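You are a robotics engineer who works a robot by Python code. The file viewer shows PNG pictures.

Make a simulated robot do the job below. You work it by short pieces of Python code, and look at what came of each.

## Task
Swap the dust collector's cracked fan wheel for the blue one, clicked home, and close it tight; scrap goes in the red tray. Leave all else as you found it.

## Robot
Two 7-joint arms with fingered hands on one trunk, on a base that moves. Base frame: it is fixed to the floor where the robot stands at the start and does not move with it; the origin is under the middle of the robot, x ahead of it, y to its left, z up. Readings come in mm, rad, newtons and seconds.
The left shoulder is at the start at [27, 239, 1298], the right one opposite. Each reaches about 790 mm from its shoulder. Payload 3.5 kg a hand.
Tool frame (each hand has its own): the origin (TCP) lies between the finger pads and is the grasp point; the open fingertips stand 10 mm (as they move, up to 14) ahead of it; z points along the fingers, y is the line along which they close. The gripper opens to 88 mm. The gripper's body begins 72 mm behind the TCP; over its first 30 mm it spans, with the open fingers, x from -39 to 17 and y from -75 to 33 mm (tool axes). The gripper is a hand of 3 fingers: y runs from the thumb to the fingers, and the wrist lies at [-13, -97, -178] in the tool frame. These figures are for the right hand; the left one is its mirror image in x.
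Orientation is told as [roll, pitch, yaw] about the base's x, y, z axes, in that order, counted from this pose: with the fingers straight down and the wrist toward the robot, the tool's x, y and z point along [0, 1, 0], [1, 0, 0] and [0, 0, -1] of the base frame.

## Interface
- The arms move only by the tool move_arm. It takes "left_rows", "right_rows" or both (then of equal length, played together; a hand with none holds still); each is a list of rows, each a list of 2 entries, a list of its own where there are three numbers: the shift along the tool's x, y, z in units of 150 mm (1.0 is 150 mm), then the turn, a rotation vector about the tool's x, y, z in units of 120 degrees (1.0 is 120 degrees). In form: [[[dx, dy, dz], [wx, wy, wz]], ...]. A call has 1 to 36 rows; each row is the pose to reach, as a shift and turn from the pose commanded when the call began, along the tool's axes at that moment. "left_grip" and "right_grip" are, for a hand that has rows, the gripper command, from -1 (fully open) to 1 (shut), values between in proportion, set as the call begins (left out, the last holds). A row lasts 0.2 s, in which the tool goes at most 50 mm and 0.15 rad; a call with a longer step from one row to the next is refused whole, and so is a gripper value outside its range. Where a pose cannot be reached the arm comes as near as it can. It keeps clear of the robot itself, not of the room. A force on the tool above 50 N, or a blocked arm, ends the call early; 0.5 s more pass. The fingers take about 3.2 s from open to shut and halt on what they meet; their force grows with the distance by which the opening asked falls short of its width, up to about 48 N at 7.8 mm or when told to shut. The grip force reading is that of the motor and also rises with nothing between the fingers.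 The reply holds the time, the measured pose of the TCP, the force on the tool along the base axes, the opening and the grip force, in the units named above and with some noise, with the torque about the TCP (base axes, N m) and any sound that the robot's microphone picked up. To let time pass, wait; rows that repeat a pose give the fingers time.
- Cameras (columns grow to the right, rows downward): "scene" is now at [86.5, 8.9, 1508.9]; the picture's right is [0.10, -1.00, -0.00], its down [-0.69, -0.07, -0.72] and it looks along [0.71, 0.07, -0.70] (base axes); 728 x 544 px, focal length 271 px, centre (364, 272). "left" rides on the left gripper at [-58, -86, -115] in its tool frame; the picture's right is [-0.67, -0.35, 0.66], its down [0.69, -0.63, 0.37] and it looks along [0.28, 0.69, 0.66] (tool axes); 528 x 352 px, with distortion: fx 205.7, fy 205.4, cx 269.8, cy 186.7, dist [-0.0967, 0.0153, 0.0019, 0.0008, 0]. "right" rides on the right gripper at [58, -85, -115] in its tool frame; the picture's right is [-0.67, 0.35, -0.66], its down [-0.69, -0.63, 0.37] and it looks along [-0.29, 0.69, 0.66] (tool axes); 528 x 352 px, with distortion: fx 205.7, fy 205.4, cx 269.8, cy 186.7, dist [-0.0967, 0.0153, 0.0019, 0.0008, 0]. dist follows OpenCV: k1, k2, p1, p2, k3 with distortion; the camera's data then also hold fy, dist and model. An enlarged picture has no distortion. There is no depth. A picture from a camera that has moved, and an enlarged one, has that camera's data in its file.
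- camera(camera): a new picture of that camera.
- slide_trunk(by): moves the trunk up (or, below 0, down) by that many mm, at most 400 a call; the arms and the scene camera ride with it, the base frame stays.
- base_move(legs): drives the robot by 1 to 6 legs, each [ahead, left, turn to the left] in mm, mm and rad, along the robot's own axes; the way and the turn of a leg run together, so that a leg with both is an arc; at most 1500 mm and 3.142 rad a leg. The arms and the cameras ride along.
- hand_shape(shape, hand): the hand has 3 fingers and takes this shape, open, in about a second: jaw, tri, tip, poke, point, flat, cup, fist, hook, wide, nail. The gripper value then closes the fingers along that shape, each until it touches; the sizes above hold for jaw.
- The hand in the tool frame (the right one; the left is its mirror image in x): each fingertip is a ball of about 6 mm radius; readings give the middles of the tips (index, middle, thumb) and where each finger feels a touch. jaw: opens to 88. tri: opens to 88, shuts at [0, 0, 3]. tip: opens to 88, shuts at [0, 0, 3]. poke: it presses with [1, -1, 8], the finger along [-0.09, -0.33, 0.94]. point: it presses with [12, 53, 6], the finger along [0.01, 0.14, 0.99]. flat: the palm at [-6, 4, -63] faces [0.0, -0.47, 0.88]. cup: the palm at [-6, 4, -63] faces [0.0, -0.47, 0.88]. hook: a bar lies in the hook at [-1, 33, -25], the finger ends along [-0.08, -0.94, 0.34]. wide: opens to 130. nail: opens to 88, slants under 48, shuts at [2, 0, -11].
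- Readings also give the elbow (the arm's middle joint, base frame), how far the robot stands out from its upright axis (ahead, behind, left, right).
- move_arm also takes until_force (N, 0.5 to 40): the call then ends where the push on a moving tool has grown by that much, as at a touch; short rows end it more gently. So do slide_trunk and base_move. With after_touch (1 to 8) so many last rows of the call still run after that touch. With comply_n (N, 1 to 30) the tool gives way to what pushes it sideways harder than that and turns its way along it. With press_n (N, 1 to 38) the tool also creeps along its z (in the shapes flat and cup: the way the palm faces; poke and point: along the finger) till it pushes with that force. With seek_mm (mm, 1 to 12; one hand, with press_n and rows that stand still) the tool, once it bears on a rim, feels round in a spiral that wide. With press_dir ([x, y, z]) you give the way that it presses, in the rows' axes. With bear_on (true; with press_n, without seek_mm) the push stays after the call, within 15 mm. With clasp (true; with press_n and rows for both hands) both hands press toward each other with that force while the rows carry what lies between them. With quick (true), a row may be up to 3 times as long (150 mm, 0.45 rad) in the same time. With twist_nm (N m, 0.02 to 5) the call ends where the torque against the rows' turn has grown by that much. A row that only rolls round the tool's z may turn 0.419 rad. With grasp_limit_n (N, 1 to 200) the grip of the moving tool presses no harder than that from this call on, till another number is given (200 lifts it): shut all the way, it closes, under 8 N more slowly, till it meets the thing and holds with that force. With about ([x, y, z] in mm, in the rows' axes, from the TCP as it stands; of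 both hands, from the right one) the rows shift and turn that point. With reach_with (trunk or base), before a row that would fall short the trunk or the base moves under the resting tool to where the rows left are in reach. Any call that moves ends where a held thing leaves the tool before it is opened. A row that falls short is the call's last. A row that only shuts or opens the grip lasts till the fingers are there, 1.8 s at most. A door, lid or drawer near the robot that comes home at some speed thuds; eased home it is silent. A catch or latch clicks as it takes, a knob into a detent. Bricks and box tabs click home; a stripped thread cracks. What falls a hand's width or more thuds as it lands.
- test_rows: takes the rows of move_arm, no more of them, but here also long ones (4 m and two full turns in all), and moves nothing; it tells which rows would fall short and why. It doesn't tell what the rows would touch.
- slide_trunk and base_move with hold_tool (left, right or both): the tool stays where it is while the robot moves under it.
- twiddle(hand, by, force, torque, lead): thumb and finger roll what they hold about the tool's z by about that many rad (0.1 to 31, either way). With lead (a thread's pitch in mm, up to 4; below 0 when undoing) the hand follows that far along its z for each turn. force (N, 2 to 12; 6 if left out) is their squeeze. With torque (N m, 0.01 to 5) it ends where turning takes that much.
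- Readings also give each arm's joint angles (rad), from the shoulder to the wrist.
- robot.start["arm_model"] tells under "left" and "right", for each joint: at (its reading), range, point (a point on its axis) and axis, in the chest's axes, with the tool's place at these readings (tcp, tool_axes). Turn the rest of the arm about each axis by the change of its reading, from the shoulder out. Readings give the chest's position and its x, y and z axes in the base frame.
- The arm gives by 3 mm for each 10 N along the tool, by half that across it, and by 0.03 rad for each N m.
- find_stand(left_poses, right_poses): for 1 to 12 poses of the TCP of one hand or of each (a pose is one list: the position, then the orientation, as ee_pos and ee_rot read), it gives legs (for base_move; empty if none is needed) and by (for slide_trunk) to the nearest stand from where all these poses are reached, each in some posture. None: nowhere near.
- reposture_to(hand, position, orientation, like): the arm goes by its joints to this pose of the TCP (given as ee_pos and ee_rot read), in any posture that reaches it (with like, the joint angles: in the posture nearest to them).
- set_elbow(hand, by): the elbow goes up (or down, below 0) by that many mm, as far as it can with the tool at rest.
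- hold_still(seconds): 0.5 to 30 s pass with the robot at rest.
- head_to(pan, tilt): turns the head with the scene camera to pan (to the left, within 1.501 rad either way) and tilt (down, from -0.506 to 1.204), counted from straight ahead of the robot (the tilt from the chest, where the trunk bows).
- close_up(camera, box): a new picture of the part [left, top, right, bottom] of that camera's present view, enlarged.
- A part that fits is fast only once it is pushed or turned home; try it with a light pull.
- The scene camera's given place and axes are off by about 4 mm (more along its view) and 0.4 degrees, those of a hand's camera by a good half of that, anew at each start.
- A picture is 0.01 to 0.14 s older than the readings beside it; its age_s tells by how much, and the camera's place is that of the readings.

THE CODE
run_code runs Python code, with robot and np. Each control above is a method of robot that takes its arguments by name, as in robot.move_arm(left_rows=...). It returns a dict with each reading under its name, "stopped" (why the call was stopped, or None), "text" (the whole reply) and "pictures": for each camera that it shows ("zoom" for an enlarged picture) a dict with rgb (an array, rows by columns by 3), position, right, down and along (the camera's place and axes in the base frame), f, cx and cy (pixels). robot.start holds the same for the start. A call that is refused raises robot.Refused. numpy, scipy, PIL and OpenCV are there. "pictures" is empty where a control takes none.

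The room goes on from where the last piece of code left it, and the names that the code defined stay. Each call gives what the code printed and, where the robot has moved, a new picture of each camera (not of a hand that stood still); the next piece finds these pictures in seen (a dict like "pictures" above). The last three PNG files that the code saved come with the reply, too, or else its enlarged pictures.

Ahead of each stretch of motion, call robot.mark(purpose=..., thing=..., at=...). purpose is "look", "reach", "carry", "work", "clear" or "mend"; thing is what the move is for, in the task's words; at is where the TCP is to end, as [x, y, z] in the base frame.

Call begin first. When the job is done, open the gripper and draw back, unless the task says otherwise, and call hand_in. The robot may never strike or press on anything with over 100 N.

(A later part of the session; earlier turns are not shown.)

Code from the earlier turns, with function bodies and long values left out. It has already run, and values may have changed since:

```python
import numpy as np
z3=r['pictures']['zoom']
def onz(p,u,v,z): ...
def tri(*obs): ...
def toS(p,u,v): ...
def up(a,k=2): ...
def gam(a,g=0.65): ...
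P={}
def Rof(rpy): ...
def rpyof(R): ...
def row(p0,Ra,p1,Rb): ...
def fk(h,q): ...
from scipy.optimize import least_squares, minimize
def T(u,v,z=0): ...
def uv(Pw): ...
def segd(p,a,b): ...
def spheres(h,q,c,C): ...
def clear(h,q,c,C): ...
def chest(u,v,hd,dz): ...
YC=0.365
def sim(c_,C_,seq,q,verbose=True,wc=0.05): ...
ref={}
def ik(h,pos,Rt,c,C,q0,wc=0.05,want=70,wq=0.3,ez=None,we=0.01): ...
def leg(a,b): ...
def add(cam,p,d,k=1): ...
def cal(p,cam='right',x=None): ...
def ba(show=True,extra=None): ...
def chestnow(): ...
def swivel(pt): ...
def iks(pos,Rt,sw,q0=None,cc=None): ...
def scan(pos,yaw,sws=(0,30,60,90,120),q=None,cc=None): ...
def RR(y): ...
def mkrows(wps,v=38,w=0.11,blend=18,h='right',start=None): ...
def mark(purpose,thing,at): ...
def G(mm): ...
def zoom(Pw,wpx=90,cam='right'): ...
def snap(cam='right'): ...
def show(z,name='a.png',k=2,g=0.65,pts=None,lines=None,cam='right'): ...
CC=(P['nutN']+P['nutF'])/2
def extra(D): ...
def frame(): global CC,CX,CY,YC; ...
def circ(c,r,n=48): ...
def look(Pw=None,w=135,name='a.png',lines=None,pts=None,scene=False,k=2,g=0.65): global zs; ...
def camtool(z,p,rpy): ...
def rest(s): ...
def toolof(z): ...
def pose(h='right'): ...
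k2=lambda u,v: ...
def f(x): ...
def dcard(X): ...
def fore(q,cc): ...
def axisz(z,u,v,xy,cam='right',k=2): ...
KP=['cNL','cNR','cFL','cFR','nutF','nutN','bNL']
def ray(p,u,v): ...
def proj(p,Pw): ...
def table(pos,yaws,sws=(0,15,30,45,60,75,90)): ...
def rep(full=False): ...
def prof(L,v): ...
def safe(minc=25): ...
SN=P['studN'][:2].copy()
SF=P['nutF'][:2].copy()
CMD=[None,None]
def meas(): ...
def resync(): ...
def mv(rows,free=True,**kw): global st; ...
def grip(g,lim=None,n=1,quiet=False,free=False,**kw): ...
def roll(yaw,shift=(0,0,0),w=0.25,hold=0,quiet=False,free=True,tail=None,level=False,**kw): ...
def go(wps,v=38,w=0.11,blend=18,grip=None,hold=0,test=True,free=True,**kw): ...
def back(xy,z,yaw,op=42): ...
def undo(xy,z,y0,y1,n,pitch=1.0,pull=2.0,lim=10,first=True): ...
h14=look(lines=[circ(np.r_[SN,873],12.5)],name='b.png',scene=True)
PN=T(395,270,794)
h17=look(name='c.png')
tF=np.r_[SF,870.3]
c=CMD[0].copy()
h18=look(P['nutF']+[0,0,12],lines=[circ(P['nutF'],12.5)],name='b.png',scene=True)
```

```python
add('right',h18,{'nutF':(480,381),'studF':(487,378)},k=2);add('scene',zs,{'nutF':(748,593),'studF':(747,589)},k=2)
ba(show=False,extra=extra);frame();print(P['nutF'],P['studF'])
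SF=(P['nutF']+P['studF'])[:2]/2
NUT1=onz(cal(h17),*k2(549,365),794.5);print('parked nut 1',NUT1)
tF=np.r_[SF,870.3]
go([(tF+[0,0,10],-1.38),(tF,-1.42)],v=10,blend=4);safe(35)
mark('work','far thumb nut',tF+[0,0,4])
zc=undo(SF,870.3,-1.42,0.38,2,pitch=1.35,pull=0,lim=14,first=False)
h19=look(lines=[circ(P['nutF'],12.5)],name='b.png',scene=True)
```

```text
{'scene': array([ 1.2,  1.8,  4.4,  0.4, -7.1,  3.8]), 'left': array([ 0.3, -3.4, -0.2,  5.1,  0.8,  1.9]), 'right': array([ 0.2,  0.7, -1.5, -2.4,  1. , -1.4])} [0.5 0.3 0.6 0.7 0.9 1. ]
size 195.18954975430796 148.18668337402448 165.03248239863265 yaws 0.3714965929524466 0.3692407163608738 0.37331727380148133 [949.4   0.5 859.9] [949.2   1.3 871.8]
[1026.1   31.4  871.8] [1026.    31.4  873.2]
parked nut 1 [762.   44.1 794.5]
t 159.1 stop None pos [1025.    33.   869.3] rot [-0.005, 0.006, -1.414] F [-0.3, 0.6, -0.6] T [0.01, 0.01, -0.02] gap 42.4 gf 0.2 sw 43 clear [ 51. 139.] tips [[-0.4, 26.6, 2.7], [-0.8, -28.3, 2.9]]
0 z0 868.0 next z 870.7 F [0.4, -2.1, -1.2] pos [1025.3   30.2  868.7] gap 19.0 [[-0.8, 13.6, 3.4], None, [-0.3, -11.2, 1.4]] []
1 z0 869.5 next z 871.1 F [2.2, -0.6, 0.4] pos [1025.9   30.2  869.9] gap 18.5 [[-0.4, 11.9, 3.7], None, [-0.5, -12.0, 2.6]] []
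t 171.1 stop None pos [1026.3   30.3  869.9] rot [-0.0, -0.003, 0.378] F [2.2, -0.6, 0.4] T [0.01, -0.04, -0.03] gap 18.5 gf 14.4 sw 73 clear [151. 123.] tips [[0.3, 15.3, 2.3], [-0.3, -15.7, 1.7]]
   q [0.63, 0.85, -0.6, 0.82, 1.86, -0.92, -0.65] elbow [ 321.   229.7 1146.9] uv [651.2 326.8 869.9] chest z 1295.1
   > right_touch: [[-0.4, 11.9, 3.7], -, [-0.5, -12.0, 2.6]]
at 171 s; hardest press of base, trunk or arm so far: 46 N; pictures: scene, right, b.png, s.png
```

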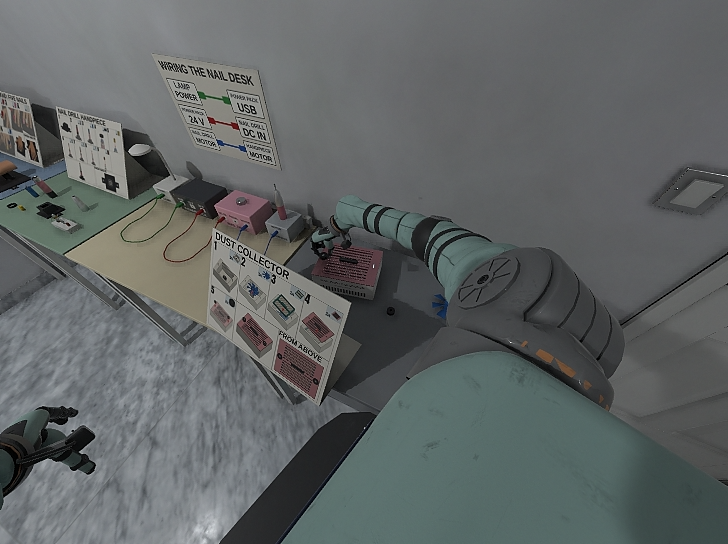

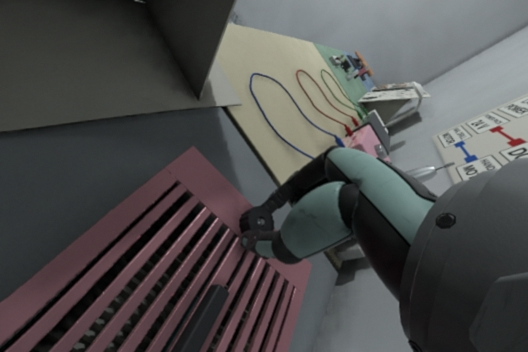

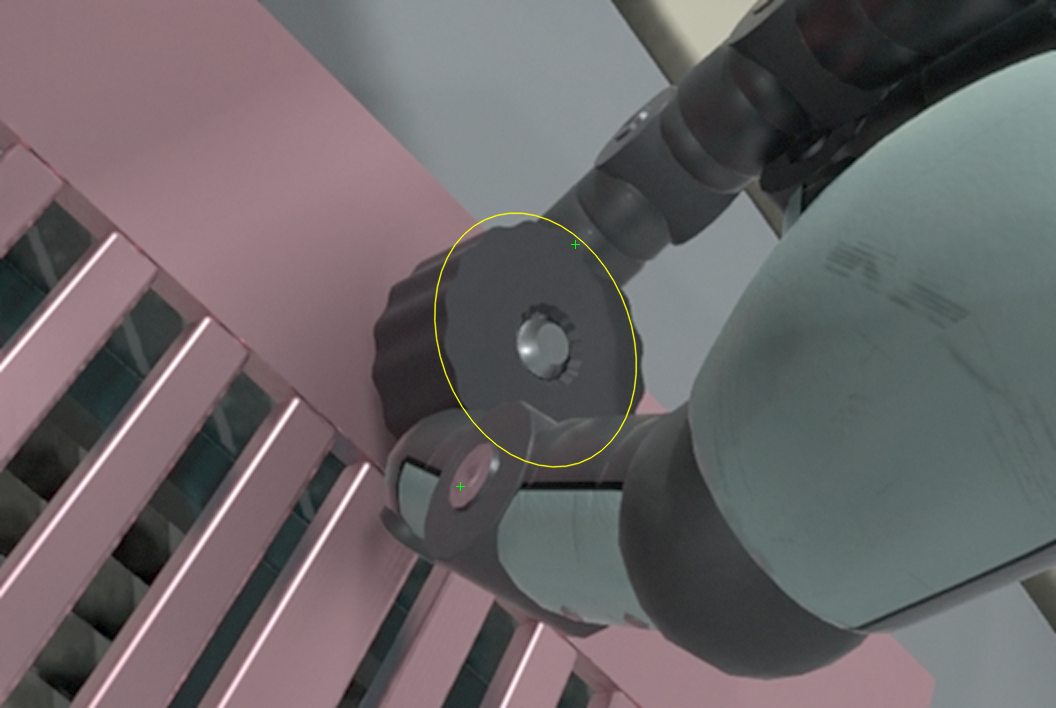

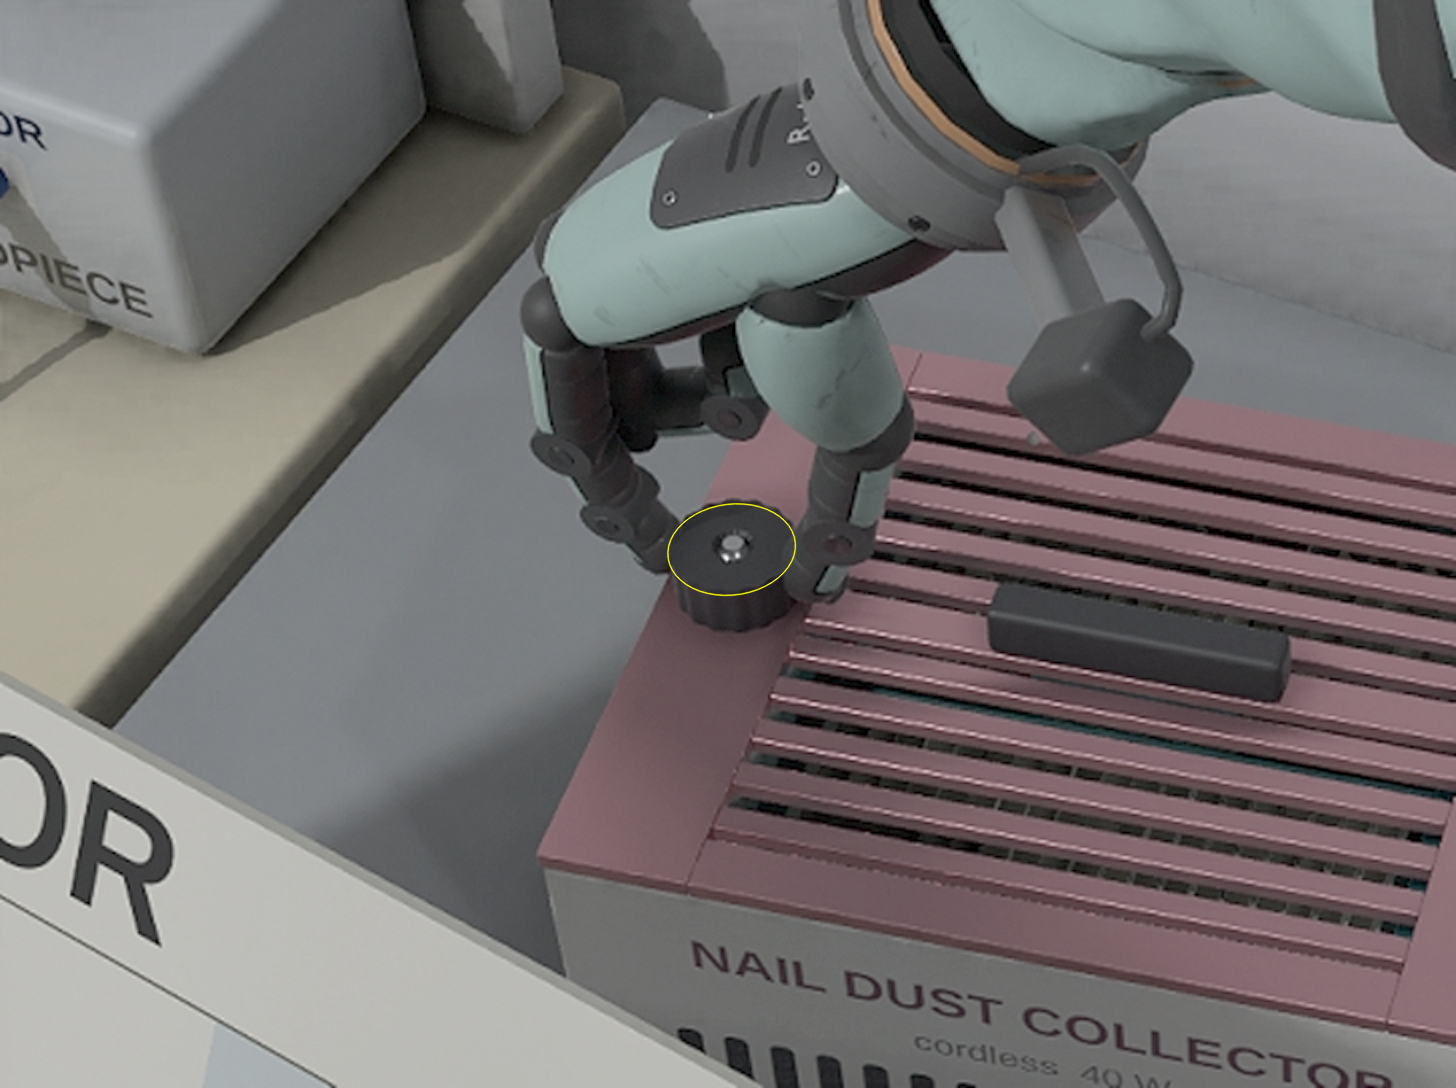

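```python
add('right',h19,{'studF':(553,341)},k=2)
zc=undo(SF,zc,-1.42,0.38,6,pitch=1.3,pull=0,lim=10)
h20=look(lines=[circ(P['nutF'],12.5)],name='a.png')
zc=undo(SF,zc-0.6,-1.42,0.38,3,pitch=1.3,pull=2.0,lim=10)
h21=look(lines=[circ(P['nutF'],12.5)],name='b.png',scene=True)
```

```text
0 z0 871.0 next z 871.4 F [0.6, -1.6, 1.6] pos [1026.9   31.7  871. ] gap 19.0 [[0.0, 11.6, 3.9], None, [-1.0, -11.7, 1.4]] []
1 z0 870.8 next z 871.8 F [1.8, -2.2, -0.2] pos [1026.6   31.1  871.3] gap 19.0 [[-0.1, 12.4, 3.1], None, [1.5, -11.3, 1.9]] []
2 z0 873.0 next z 872.2 F [0.4, -0.2, -0.8] pos [1026.1   31.3  873.3] gap 21.1 [[0.2, 12.1, 2.7], None, [1.1, -11.4, 2.8]] []
3 z0 873.1 next z 872.6 F [1.3, -2.3, -0.2] pos [1025.7   31.7  873.5] gap 18.5 [[1.5, 11.8, 3.0], None, [1.6, -11.3, 2.9]] []
4 z0 872.9 next z 872.9 F [2.8, -3.5, -0.5] pos [1026.3   30.   873.4] gap 16.5 [[1.6, 12.1, 5.1], None, [-0.2, -12.2, 1.6]] []
5 z0 873.1 next z 873.3 F [1.0, -2.4, 0.2] pos [1026.2   31.6  873. ] gap 18.8 [[0.2, 11.7, 3.2], None, [1.1, -12.4, 1.3]] []
t 217.9 stop None pos [1026.    32.2  873.1] rot [0.003, -0.003, 0.38] F [1.0, -2.4, 0.2] T [0.0, -0.02, -0.02] gap 18.8 gf 10.3 sw 86 clear [156. 122.] tips [[-0.6, 15.8, 2.8], [1.3, -16.9, 2.0]]
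   q [0.7, 0.93, -0.85, 0.83, 2.06, -0.81, -0.7] elbow [ 322.6  241.  1164.2] uv [651.3 324.9 873.1] chest z 1294.4
   > right_touch: [[0.2, 11.7, 3.2], -, [1.1, -12.4, 1.3]]
0 z0 871.6 next z 873.1 F [0.83, -0.07, -2.27] pos [1026.7   30.4  873.3] gap 20.3 [[0.9, 11.4, 3.2], None, [2.3, -12.2, 1.6]] []
1 z0 873.1 next z 873.5 F [1.59, 1.39, -3.71] pos [1024.9   30.5  872.9] gap 18.9 [[-0.3, 13.9, 4.2], None, [-0.1, -12.4, 2.1]] []
2 z0 873.3 next z 873.8 F [0.04, 0.23, 0.15] pos [1025.9   31.5  876.7] gap 20.2 [[0.3, 12.0, 2.8], None, [-0.1, -11.7, 1.9]] []
t 242.3 stop None pos [1025.9   32.1  877. ] rot [0.004, -0.0, 0.379] F [0.3, 0.1, 0.6] T [0.02, 0.0, -0.04] gap 20.2 gf 10.0 sw 90 clear [158. 122.] tips [[0.2, 15.0, 2.5], [-0.7, -15.5, 2.6]]
   q [0.73, 0.96, -0.93, 0.85, 2.12, -0.78, -0.69] elbow [ 317.9  244.6 1173.4] uv [651.1 324.9 877. ] chest z 1293.1
   > right_mean force: [0.04, 0.23, 0.15]
   > right_touch: [[0.3, 12.0, 2.8], -, [-0.1, -11.7, 1.9]]
at 242 s; hardest press of base, trunk or arm so far: 46 N; pictures: scene, right, a.png, b.png, s.png
```

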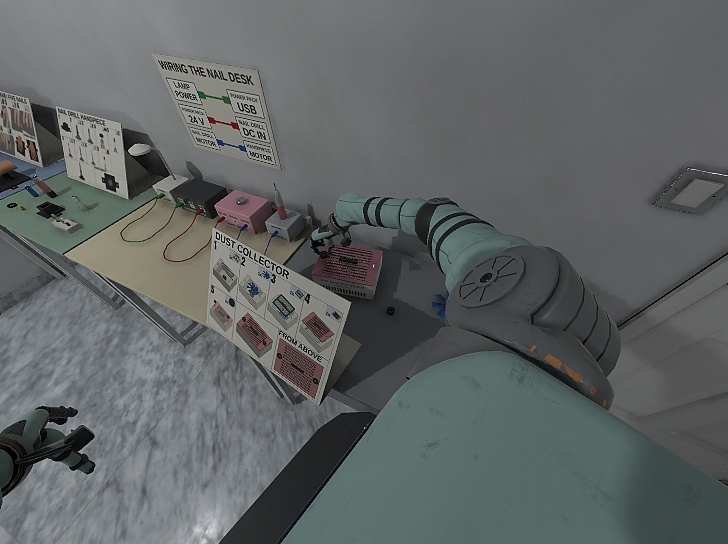

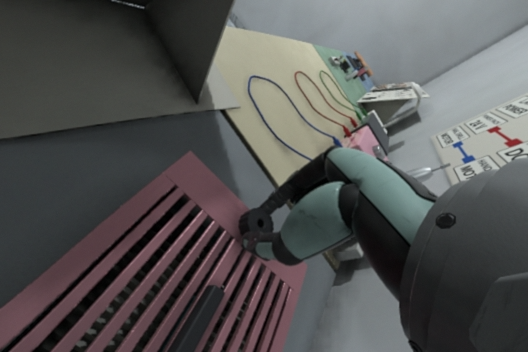

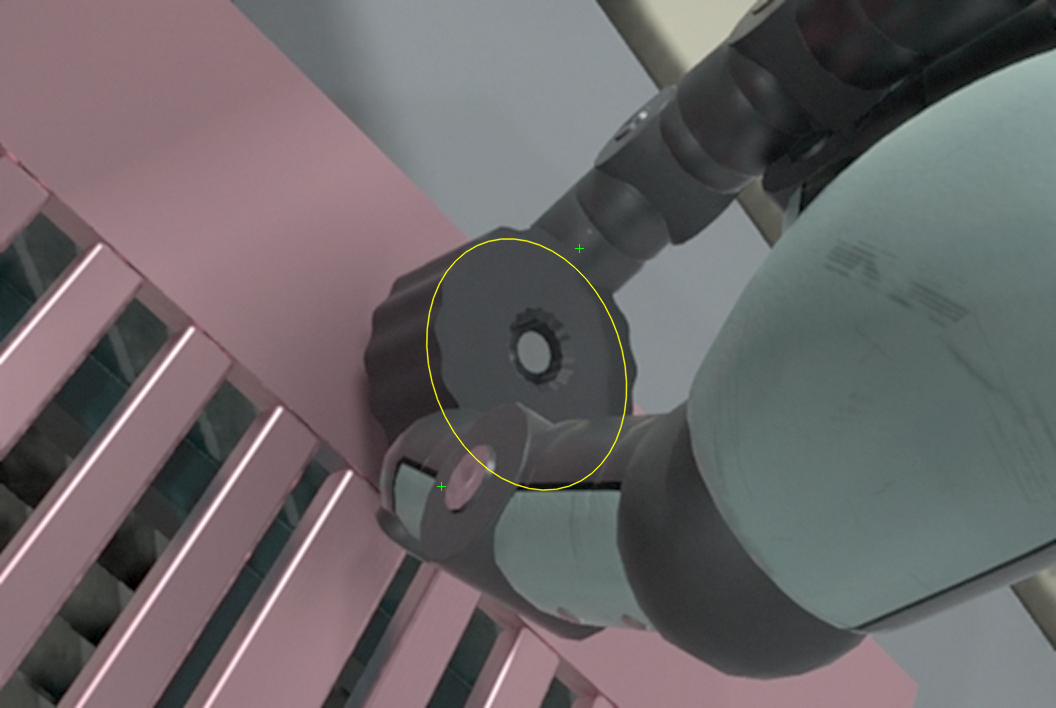

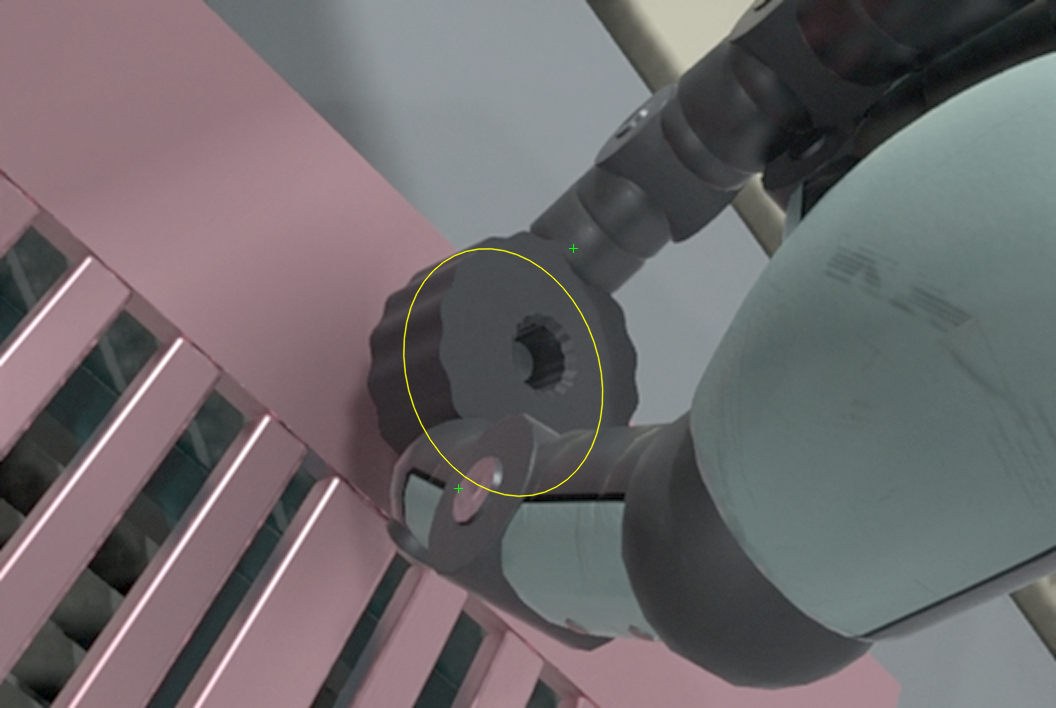

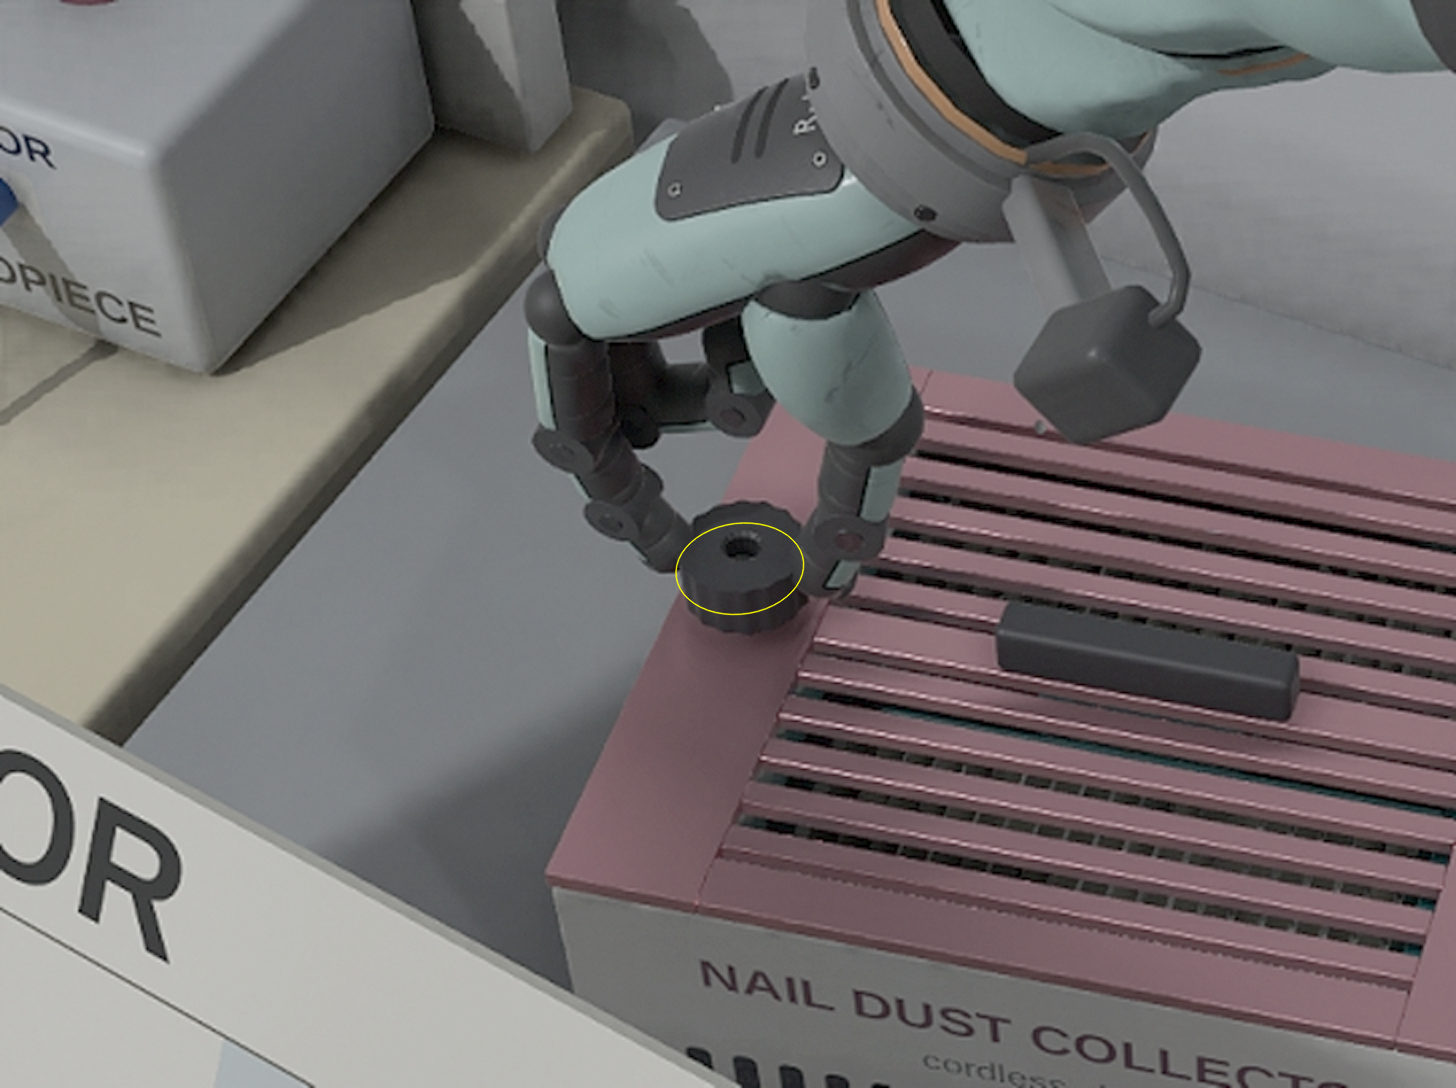

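```python
PF=T(385,215,794)
mark('carry','far thumb nut',PF)
c=CMD[0].copy()
go([(c+[0,0,16],None)],v=4,until_force=3.5);safe()
c=CMD[0].copy()
go([(c+[-8,3,18],0.38),(T(440,230,905),0.32),(PF+[0,0,70],0.3),(PF+[0,0,13],0.3)],v=34,blend=16);safe()
go([(PF-[0,0,5],0.3)],v=3,until_force=2,free=False)
h22=look(name='b.png')
```

```text
t 244.0 stop None pos [1025.7   30.5  892.1] rot [0.004, 0.002, 0.377] F [-0.5, -0.1, -0.9] T [0.01, 0.0, 0.0] gap 20.3 gf 10.1 sw 91 clear [156. 121.] tips [[0.2, 15.0, 2.5], [-0.7, -15.5, 2.6]]
   > right_touch: [[0.1, 10.5, 2.8], -, [-0.1, -11.8, 2.3]]
t 246.9 stop None pos [744.2  97.8 807.2] rot [0.006, -0.003, 0.302] F [0.1, 0.1, 0.6] T [0.03, -0.02, 0.0] gap 19.6 gf 10.0 sw 121 clear [ 66. 222.] tips [[0.2, 15.0, 2.5], [-0.7, -15.5, 2.6]]
   > right_touch: [[0.0, 11.9, 2.7], -, [-0.7, -12.1, 2.1]]
t 249.1 stop stopped in row 9 (right hand): the force on the tool changed by as much as was asked; the commanded pose now lies on the row's line, as far along as the tool got pos [746.   97.8 793.4] rot [0.005, -0.003, 0.302] F [0.2, 0.5, 0.8] T [-0.03, 0.01, -0.01] gap 20.1 gf 9.7 sw 120 clear [ 62. 224.] tips [[0.2, 15.0, 2.5], [-0.7, -15.5, 2.6]]
   > right_touch: [[-0.4, 12.2, 2.9], -, [-0.2, -12.1, 1.7]]
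   > stopped in row 9 (right hand): the force on the tool changed by as much as was asked; the commanded pose now lies on the row's line, as far along as the tool got
at 249 s; hardest press of base, trunk or arm so far: 46 N; pictures: scene, right, b.png
```

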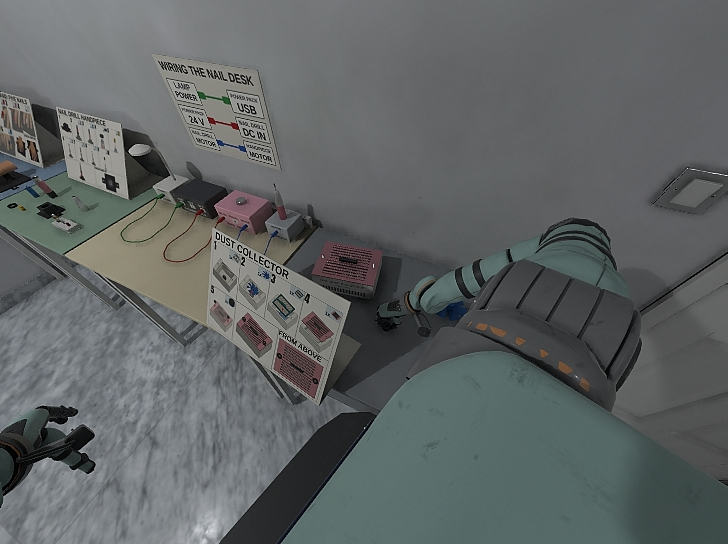

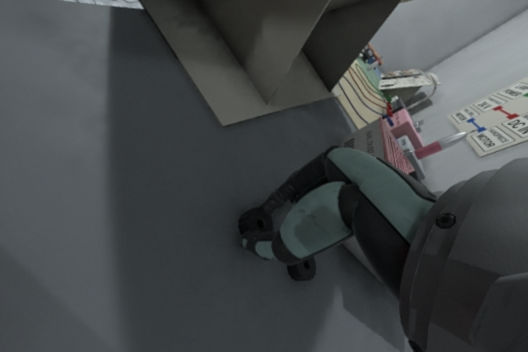

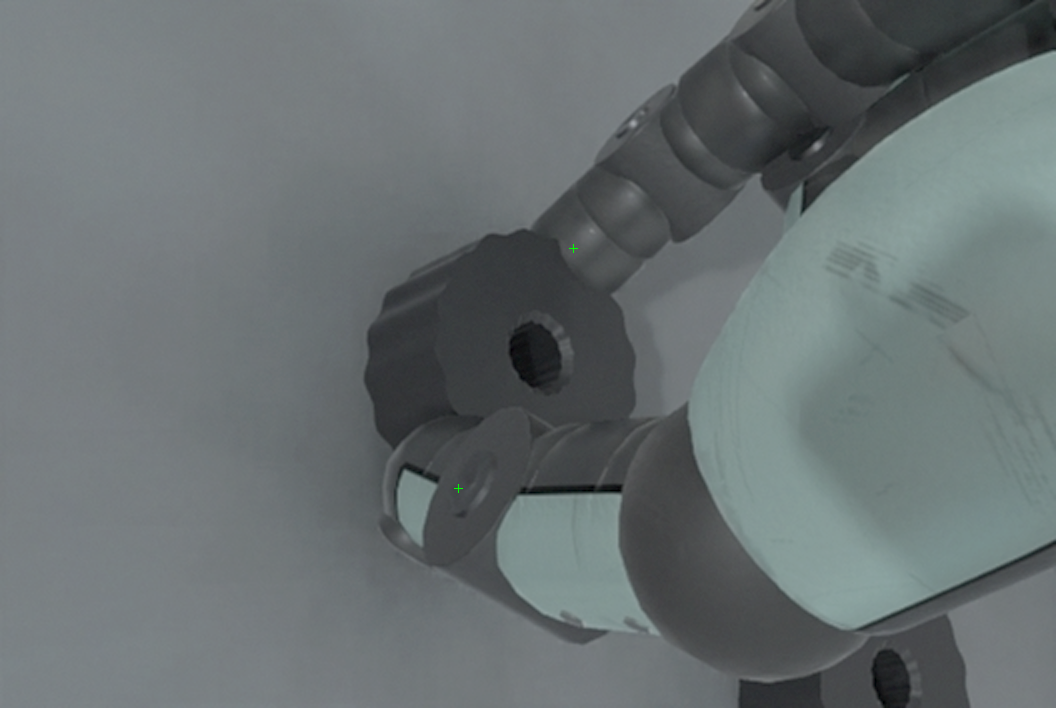

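```python
def box(c,ex,ey,lx,ly,z0,z1):
    L=[];cs=[(1,1),(1,-1),(-1,-1),(-1,1),(1,1)]
    pt=lambda a,b,z: np.r_[(np.array(c)+a*lx/2*ex+b*ly/2*ey)[:2],z]
    for z in (z0,z1): L.append([pt(a,b,z) for a,b in cs])
    for a,b in cs[:4]: L.append([pt(a,b,z0),pt(a,b,z1)])
    return L
ba(show=False,extra=extra);frame()
SN=P['studN'][:2].copy();SF=P['studF'][:2].copy();HC=np.r_[(SN+SF)/2,0];print(SN,SF,HC)
snap('scene');s5=zoom(CC-[0,0,10],100,'scene');show(s5,'a.png',cam='scene',lines=box(HC,CX,CY,58,11,859.8,871.8),pts=[P[k] for k in KP[:4]+['studN','studF']])
mark('clear','far thumb nut',CMD[0]+[0,0,60])
grip(G(42),free=True)
h23=look(name='c.png')
YH=YC-np.pi/2
mark('reach','grille handle',HC+[0,0,870])
c=CMD[0].copy()
go([(c+[0,-5,50],0.3),(c+[15,-35,118],0.15),(HC+[-70,-5,925],-0.8),(HC+[0,0,908],YH)],blend=20);safe()
st=robot.hand_shape(shape='jaw',hand='right');rep(True)
h24=look(HC+[0,0,880],w=200,lines=box(HC,CX,CY,58,11,859.8,871.8),name='b.png')
```

```text
{'scene': array([ 1.2,  1.8,  4.7,  0.5, -7. ,  3.9]), 'left': array([ 0.3, -3.4, -0.1,  5.2,  0.8,  1.9]), 'right': array([ 0.2,  0.7, -1.5, -2.4,  1.1, -1.4])} [0.5 0.3 0.6 0.7 0.9 1. ]
size 195.1238377005877 148.14796959886698 164.99892083029417 yaws 0.37153778544769156 0.36918537373490656 0.37322002801641224 [949.4   0.5 860. ] [949.3   1.3 871.8]
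[872.5 -29.3] [1026.1   30.7] [949.3   0.7   0. ]
t 250.5 stop None pos [746.   97.8 793.2] rot [0.005, -0.003, 0.302] F [-0.1, 0.3, 0.4] T [-0.01, 0.0, -0.02] gap 41.3 gf 0.1 sw 120 clear [ 60. 225.] tips [[0.8, 27.1, 2.6], [-0.1, -27.2, 1.2]]
   > right_mean force: [0.03, -0.06, 0.44]
t 254.6 stop None pos [949.1   1.4 907.9] rot [-0.002, -0.006, -1.198] F [0.0, 0.4, 0.3] T [0.0, 0.01, -0.03] gap 41.6 gf 0.0 sw 60 clear [ 92. 122.] tips [[0.8, 27.1, 2.6], [-0.1, -27.2, 1.2]]
t 255.5 stop None pos [949.    1.2 907.8] rot [-0.003, -0.006, -1.198] F [0.2, 0.3, 0.4] T [0.01, -0.03, -0.03] gap 80.5 gf 0.0 sw 60 clear [ 92. 122.] tips [[5.0, 46.5, 3.0], [-9.7, 46.4, 4.0], [0.4, -49.4, 0.6]]
   q [0.35, 0.83, -0.35, 1.5, 0.78, -1.72, 1.92] elbow [ 252.6  222.1 1107.3] uv [570.2 342.8 907.8] chest z 1293.2
at 256 s; hardest press of base, trunk or arm so far: 46 N; pictures: scene, right, a.png, c.png, b.png
```

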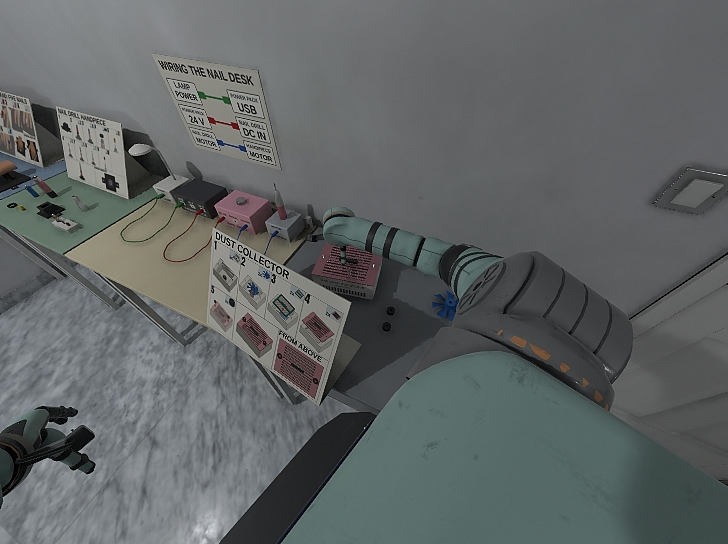

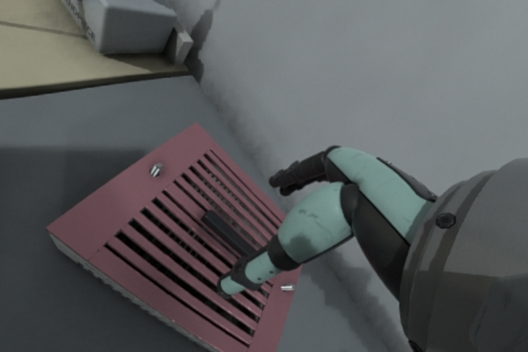

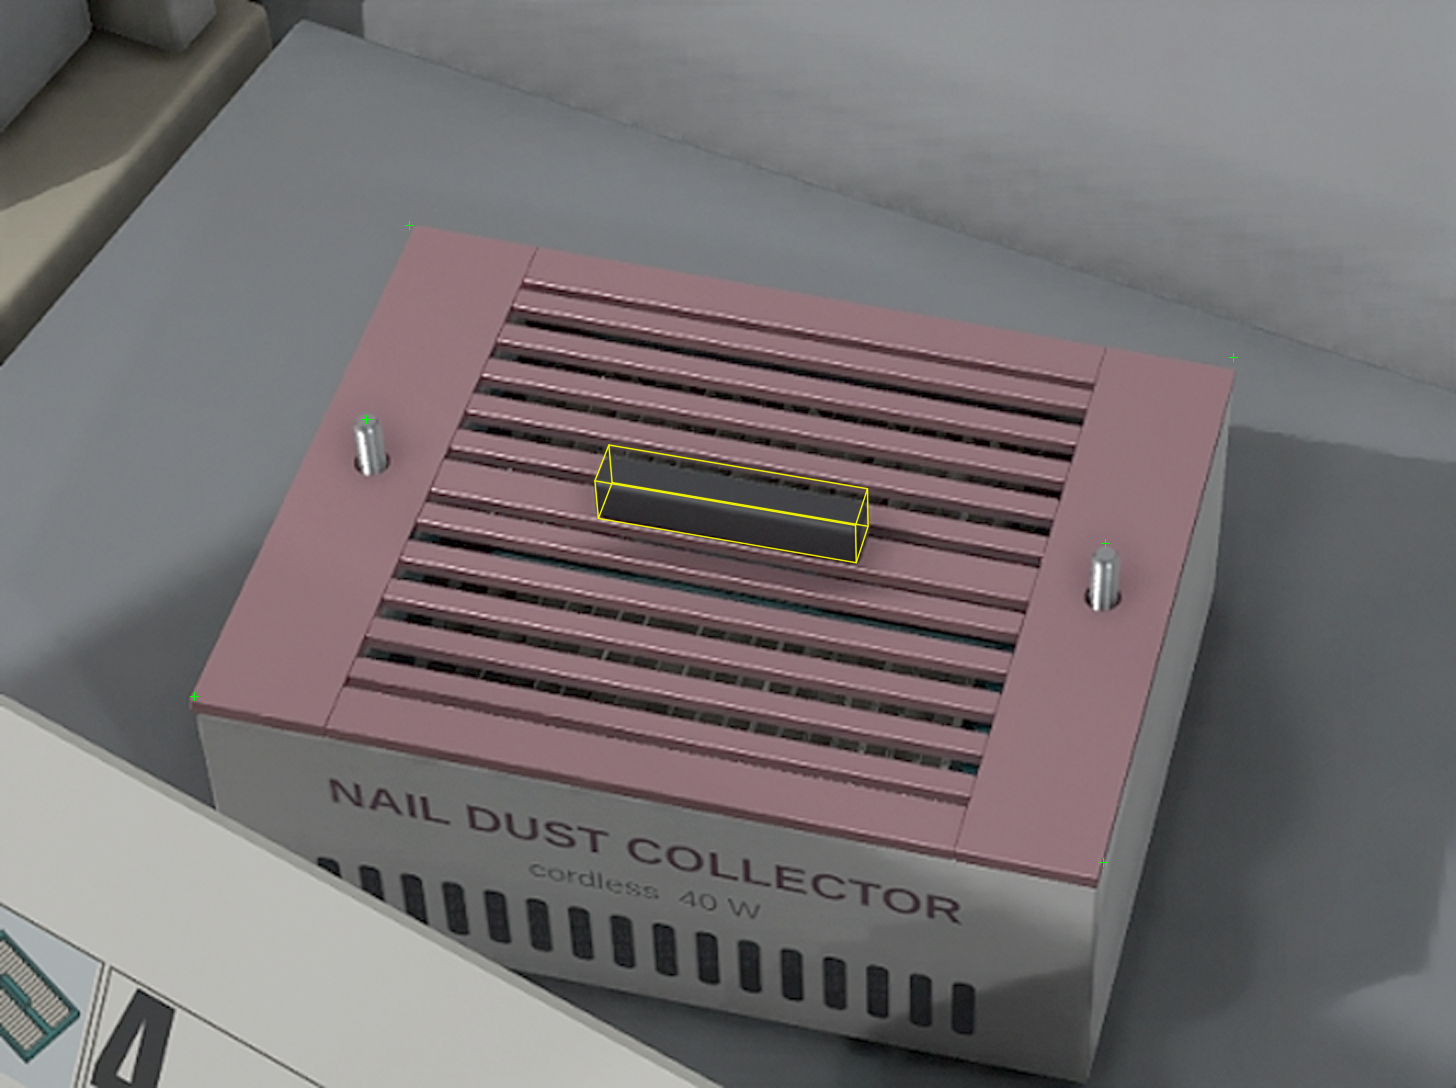

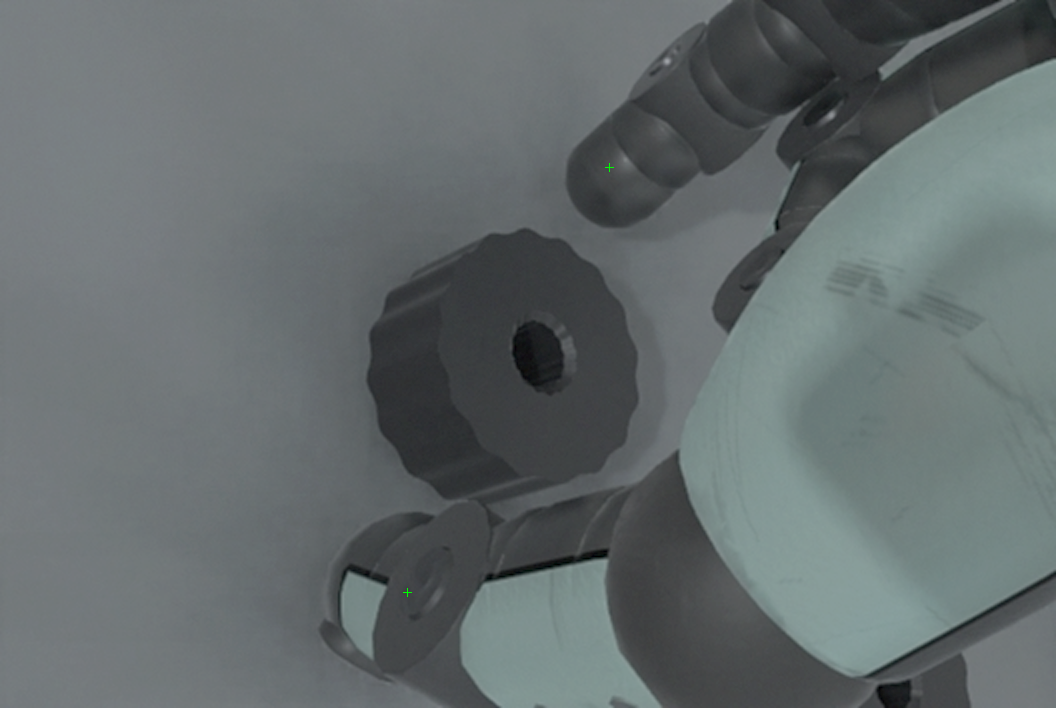

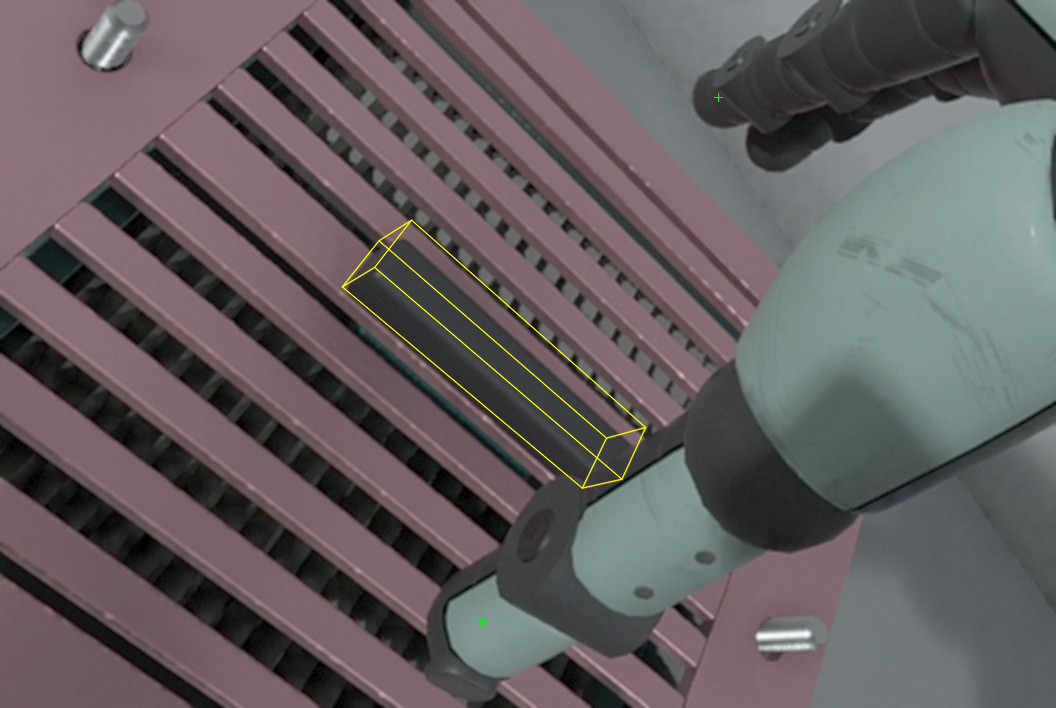

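```python
NUT2=onz(cal(h23),*k2(544,352),794.5);print('parked nut 2',NUT2)
MOD={'cFL':(97.6,74.1,859.8),'cFR':(97.6,-74.1,859.8),'cNL':(-97.6,74.1,859.8),'cNR':(-97.6,-74.1,859.8),'studF':(82.5,0,873.2),'studN':(-82.5,0,873.2)}
def L2W(l,x=None):
    x=XC if x is None else x;l=np.array(l,float);c,s=np.cos(x[2]),np.sin(x[2])
    return np.array([x[0]+c*l[0]-s*l[1],x[1]+s*l[0]+c*l[1],l[2]])
def W2L(w,x=None):
    x=XC if x is None else x;d=np.array(w,float)-[x[0],x[1],0];c,s=np.cos(x[2]),np.sin(x[2])
    return np.array([c*d[0]+s*d[1],-s*d[0]+c*d[1],d[2]])
def fitC(z,d,cam='right',k=2,mod=None,x0=None):
    mod=mod or MOD;zc_=cal(z,cam)
    f=lambda x: np.concatenate([(proj(zc_,L2W(mod[n],x))[0]+0.5)*k-0.5-np.array(u) for n,u in d.items()])
    s=least_squares(f,XC if x0 is None else x0);print(cam,s.x[:2],round(s.x[2],4),s.fun);return s.x
def setC(x):
    global XC,CX,CY,YC,YH,SN,SF,HC
    XC=np.array(x);YC=XC[2];YH=YC-np.pi/2;CX=np.array([np.cos(YC),np.sin(YC),0]);CY=np.array([-np.sin(YC),np.cos(YC),0]);HC=np.r_[XC[:2],0];SN=L2W(MOD['studN'])[:2];SF=L2W(MOD['studF'])[:2]
XC0=np.array([949.3,0.7,0.372]);XC=XC0.copy()
xs=fitC(s5,{'cFR':(414,224),'cNR':(1236,371),'cFL':(190,703),'cNL':(1099,875),'studF':(368,422),'studN':(1105,554)},'scene')
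xh=fitC(h24,{'studF':(132,17),'studN':(818,630)})
setC((xs+xh)/2)
h25=zoom(L2W([35,10,860]),340);show(h25,'b.png',k=3,pts=[L2W(v) for v in MOD.values()],lines=box(HC,CX,CY,58,11,859.8,871.8))
```

```text
parked nut 2 [745.7  97.4 794.5]
scene [948.    2.4] 0.3583 [ 0.6  4.3 -0.2 -0.9  0.2 -2.7  0.6  0.2 -1.2 -0.8 -0.   0.4]
right [947.5   2. ] 0.3593 [-2.4 -3.3  7.3  2. ]
at 256 s; hardest press of base, trunk or arm so far: 46 N; pictures: b.png
```

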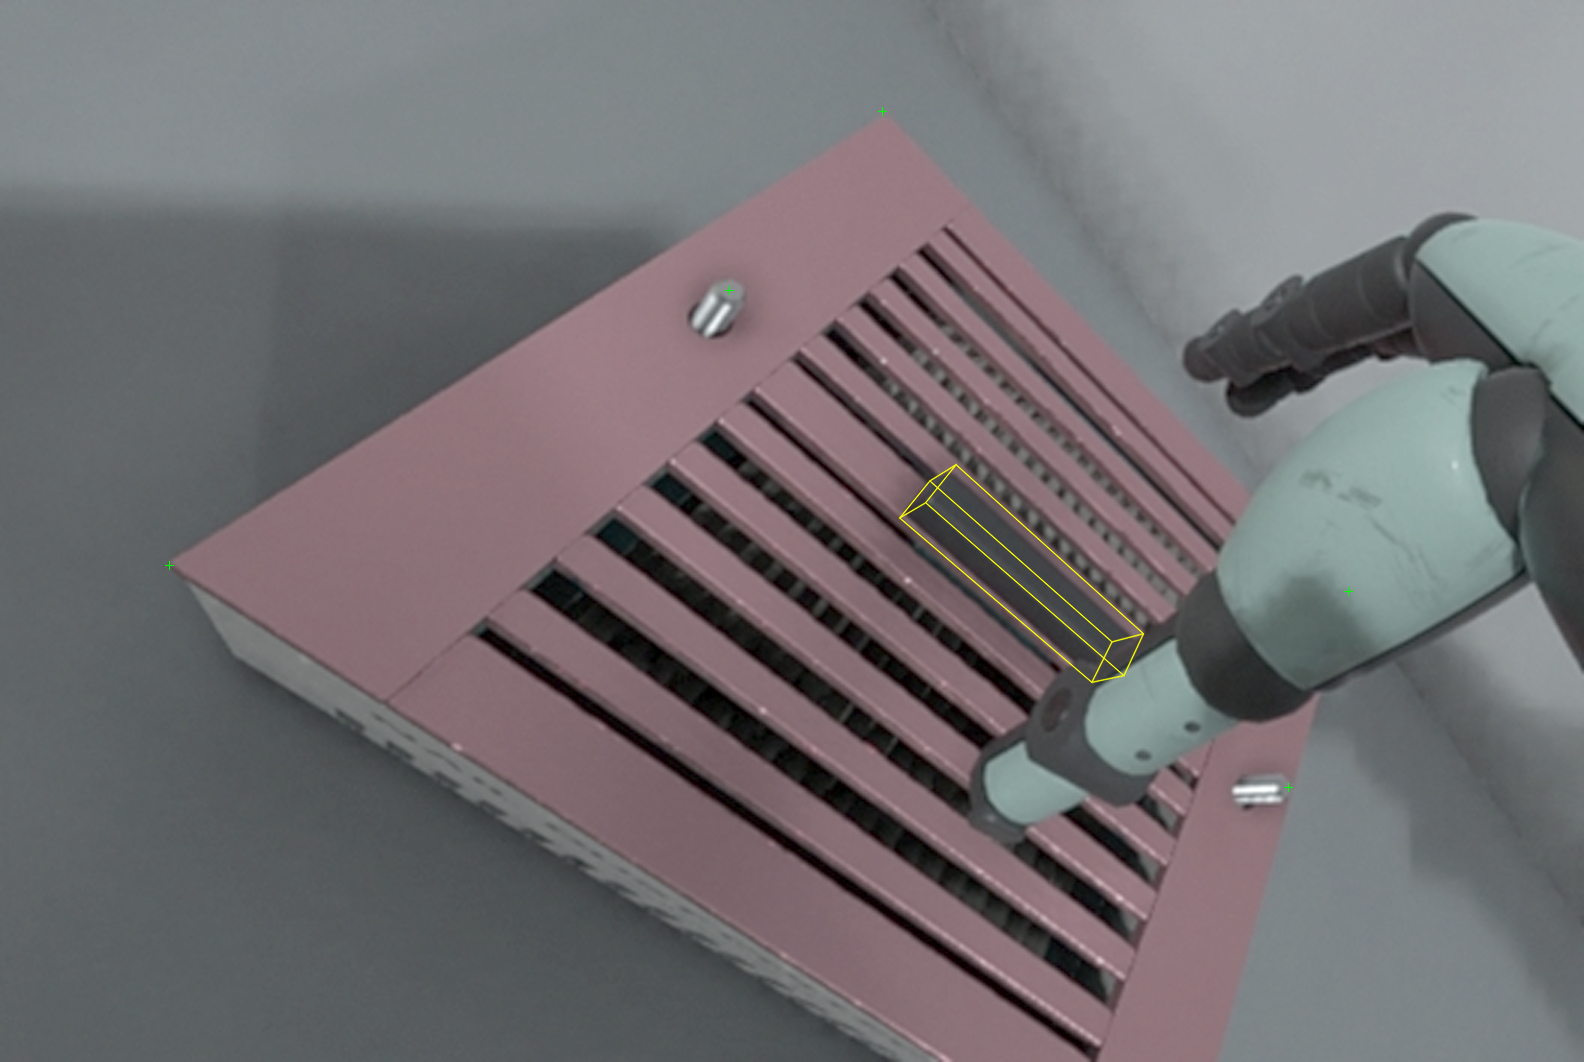

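```python
z3c=cal(z3,'scene')
print('table',[uv(onz(z3c,u,v,782.5)) for u,v in ((158,531),(586,499))],'blue',uv(P['hub']),[np.linalg.norm((onz(cal(ref['blue'],'scene'),u,v,z_)-P['hub'])[:2]) for u,v,z_ in ((560,329,800),(157,264,800),(438,430,800),(321,437,783))])
MOD['studF']=(82.5,0,872.6);MOD['studN']=(-82.5,0,872.6)
tH=HC+CX*1.0
mark('reach','grille handle',tH+[0,0,869.5])
go([(tH+[0,0,877],YH)],v=5,grip=G(30))
go([(tH+[0,0,867.5],YH)],v=2,until_force=2,free=False)
h26=look(HC+[0,0,868],w=150,lines=box(HC,CX,CY,56,10,859.8,869.8),name='b.png')
```

```text
table [array([ -1.6,   5.1, 782.5]), array([ -1. , 518.3, 782.5])] blue [233.  364.1 809.2] [np.float64(57.190903846213075), np.float64(54.95027368831961), np.float64(59.5364036855504), np.float64(50.53259863216889)]
t 257.8 stop None pos [948.4   2.5 877.2] rot [-0.005, -0.005, -1.213] F [0.4, 0.7, 0.2] T [-0.01, -0.03, -0.01] gap 29.8 gf 0.1 sw 60 clear [ 85. 123.] tips [[4.6, 20.9, 2.8], [-8.5, 21.7, 2.8], [0.1, -20.6, 2.2]]
t 259.4 stop None pos [948.5   2.3 868.3] rot [-0.006, -0.005, -1.213] F [-1.0, -1.0, 2.1] T [0.0, 0.03, 0.03] gap 30.3 gf 0.0 sw 62 clear [ 84. 124.] tips [[4.6, 20.9, 2.8], [-8.5, 21.7, 2.8], [0.1, -21.9, 1.9]]
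   > right_touch: [[8.0, 22.1, 10.4], -, [3.3, -24.7, 10.1]]
at 259 s; hardest press of base, trunk or arm so far: 46 N; pictures: scene, right, b.png
```

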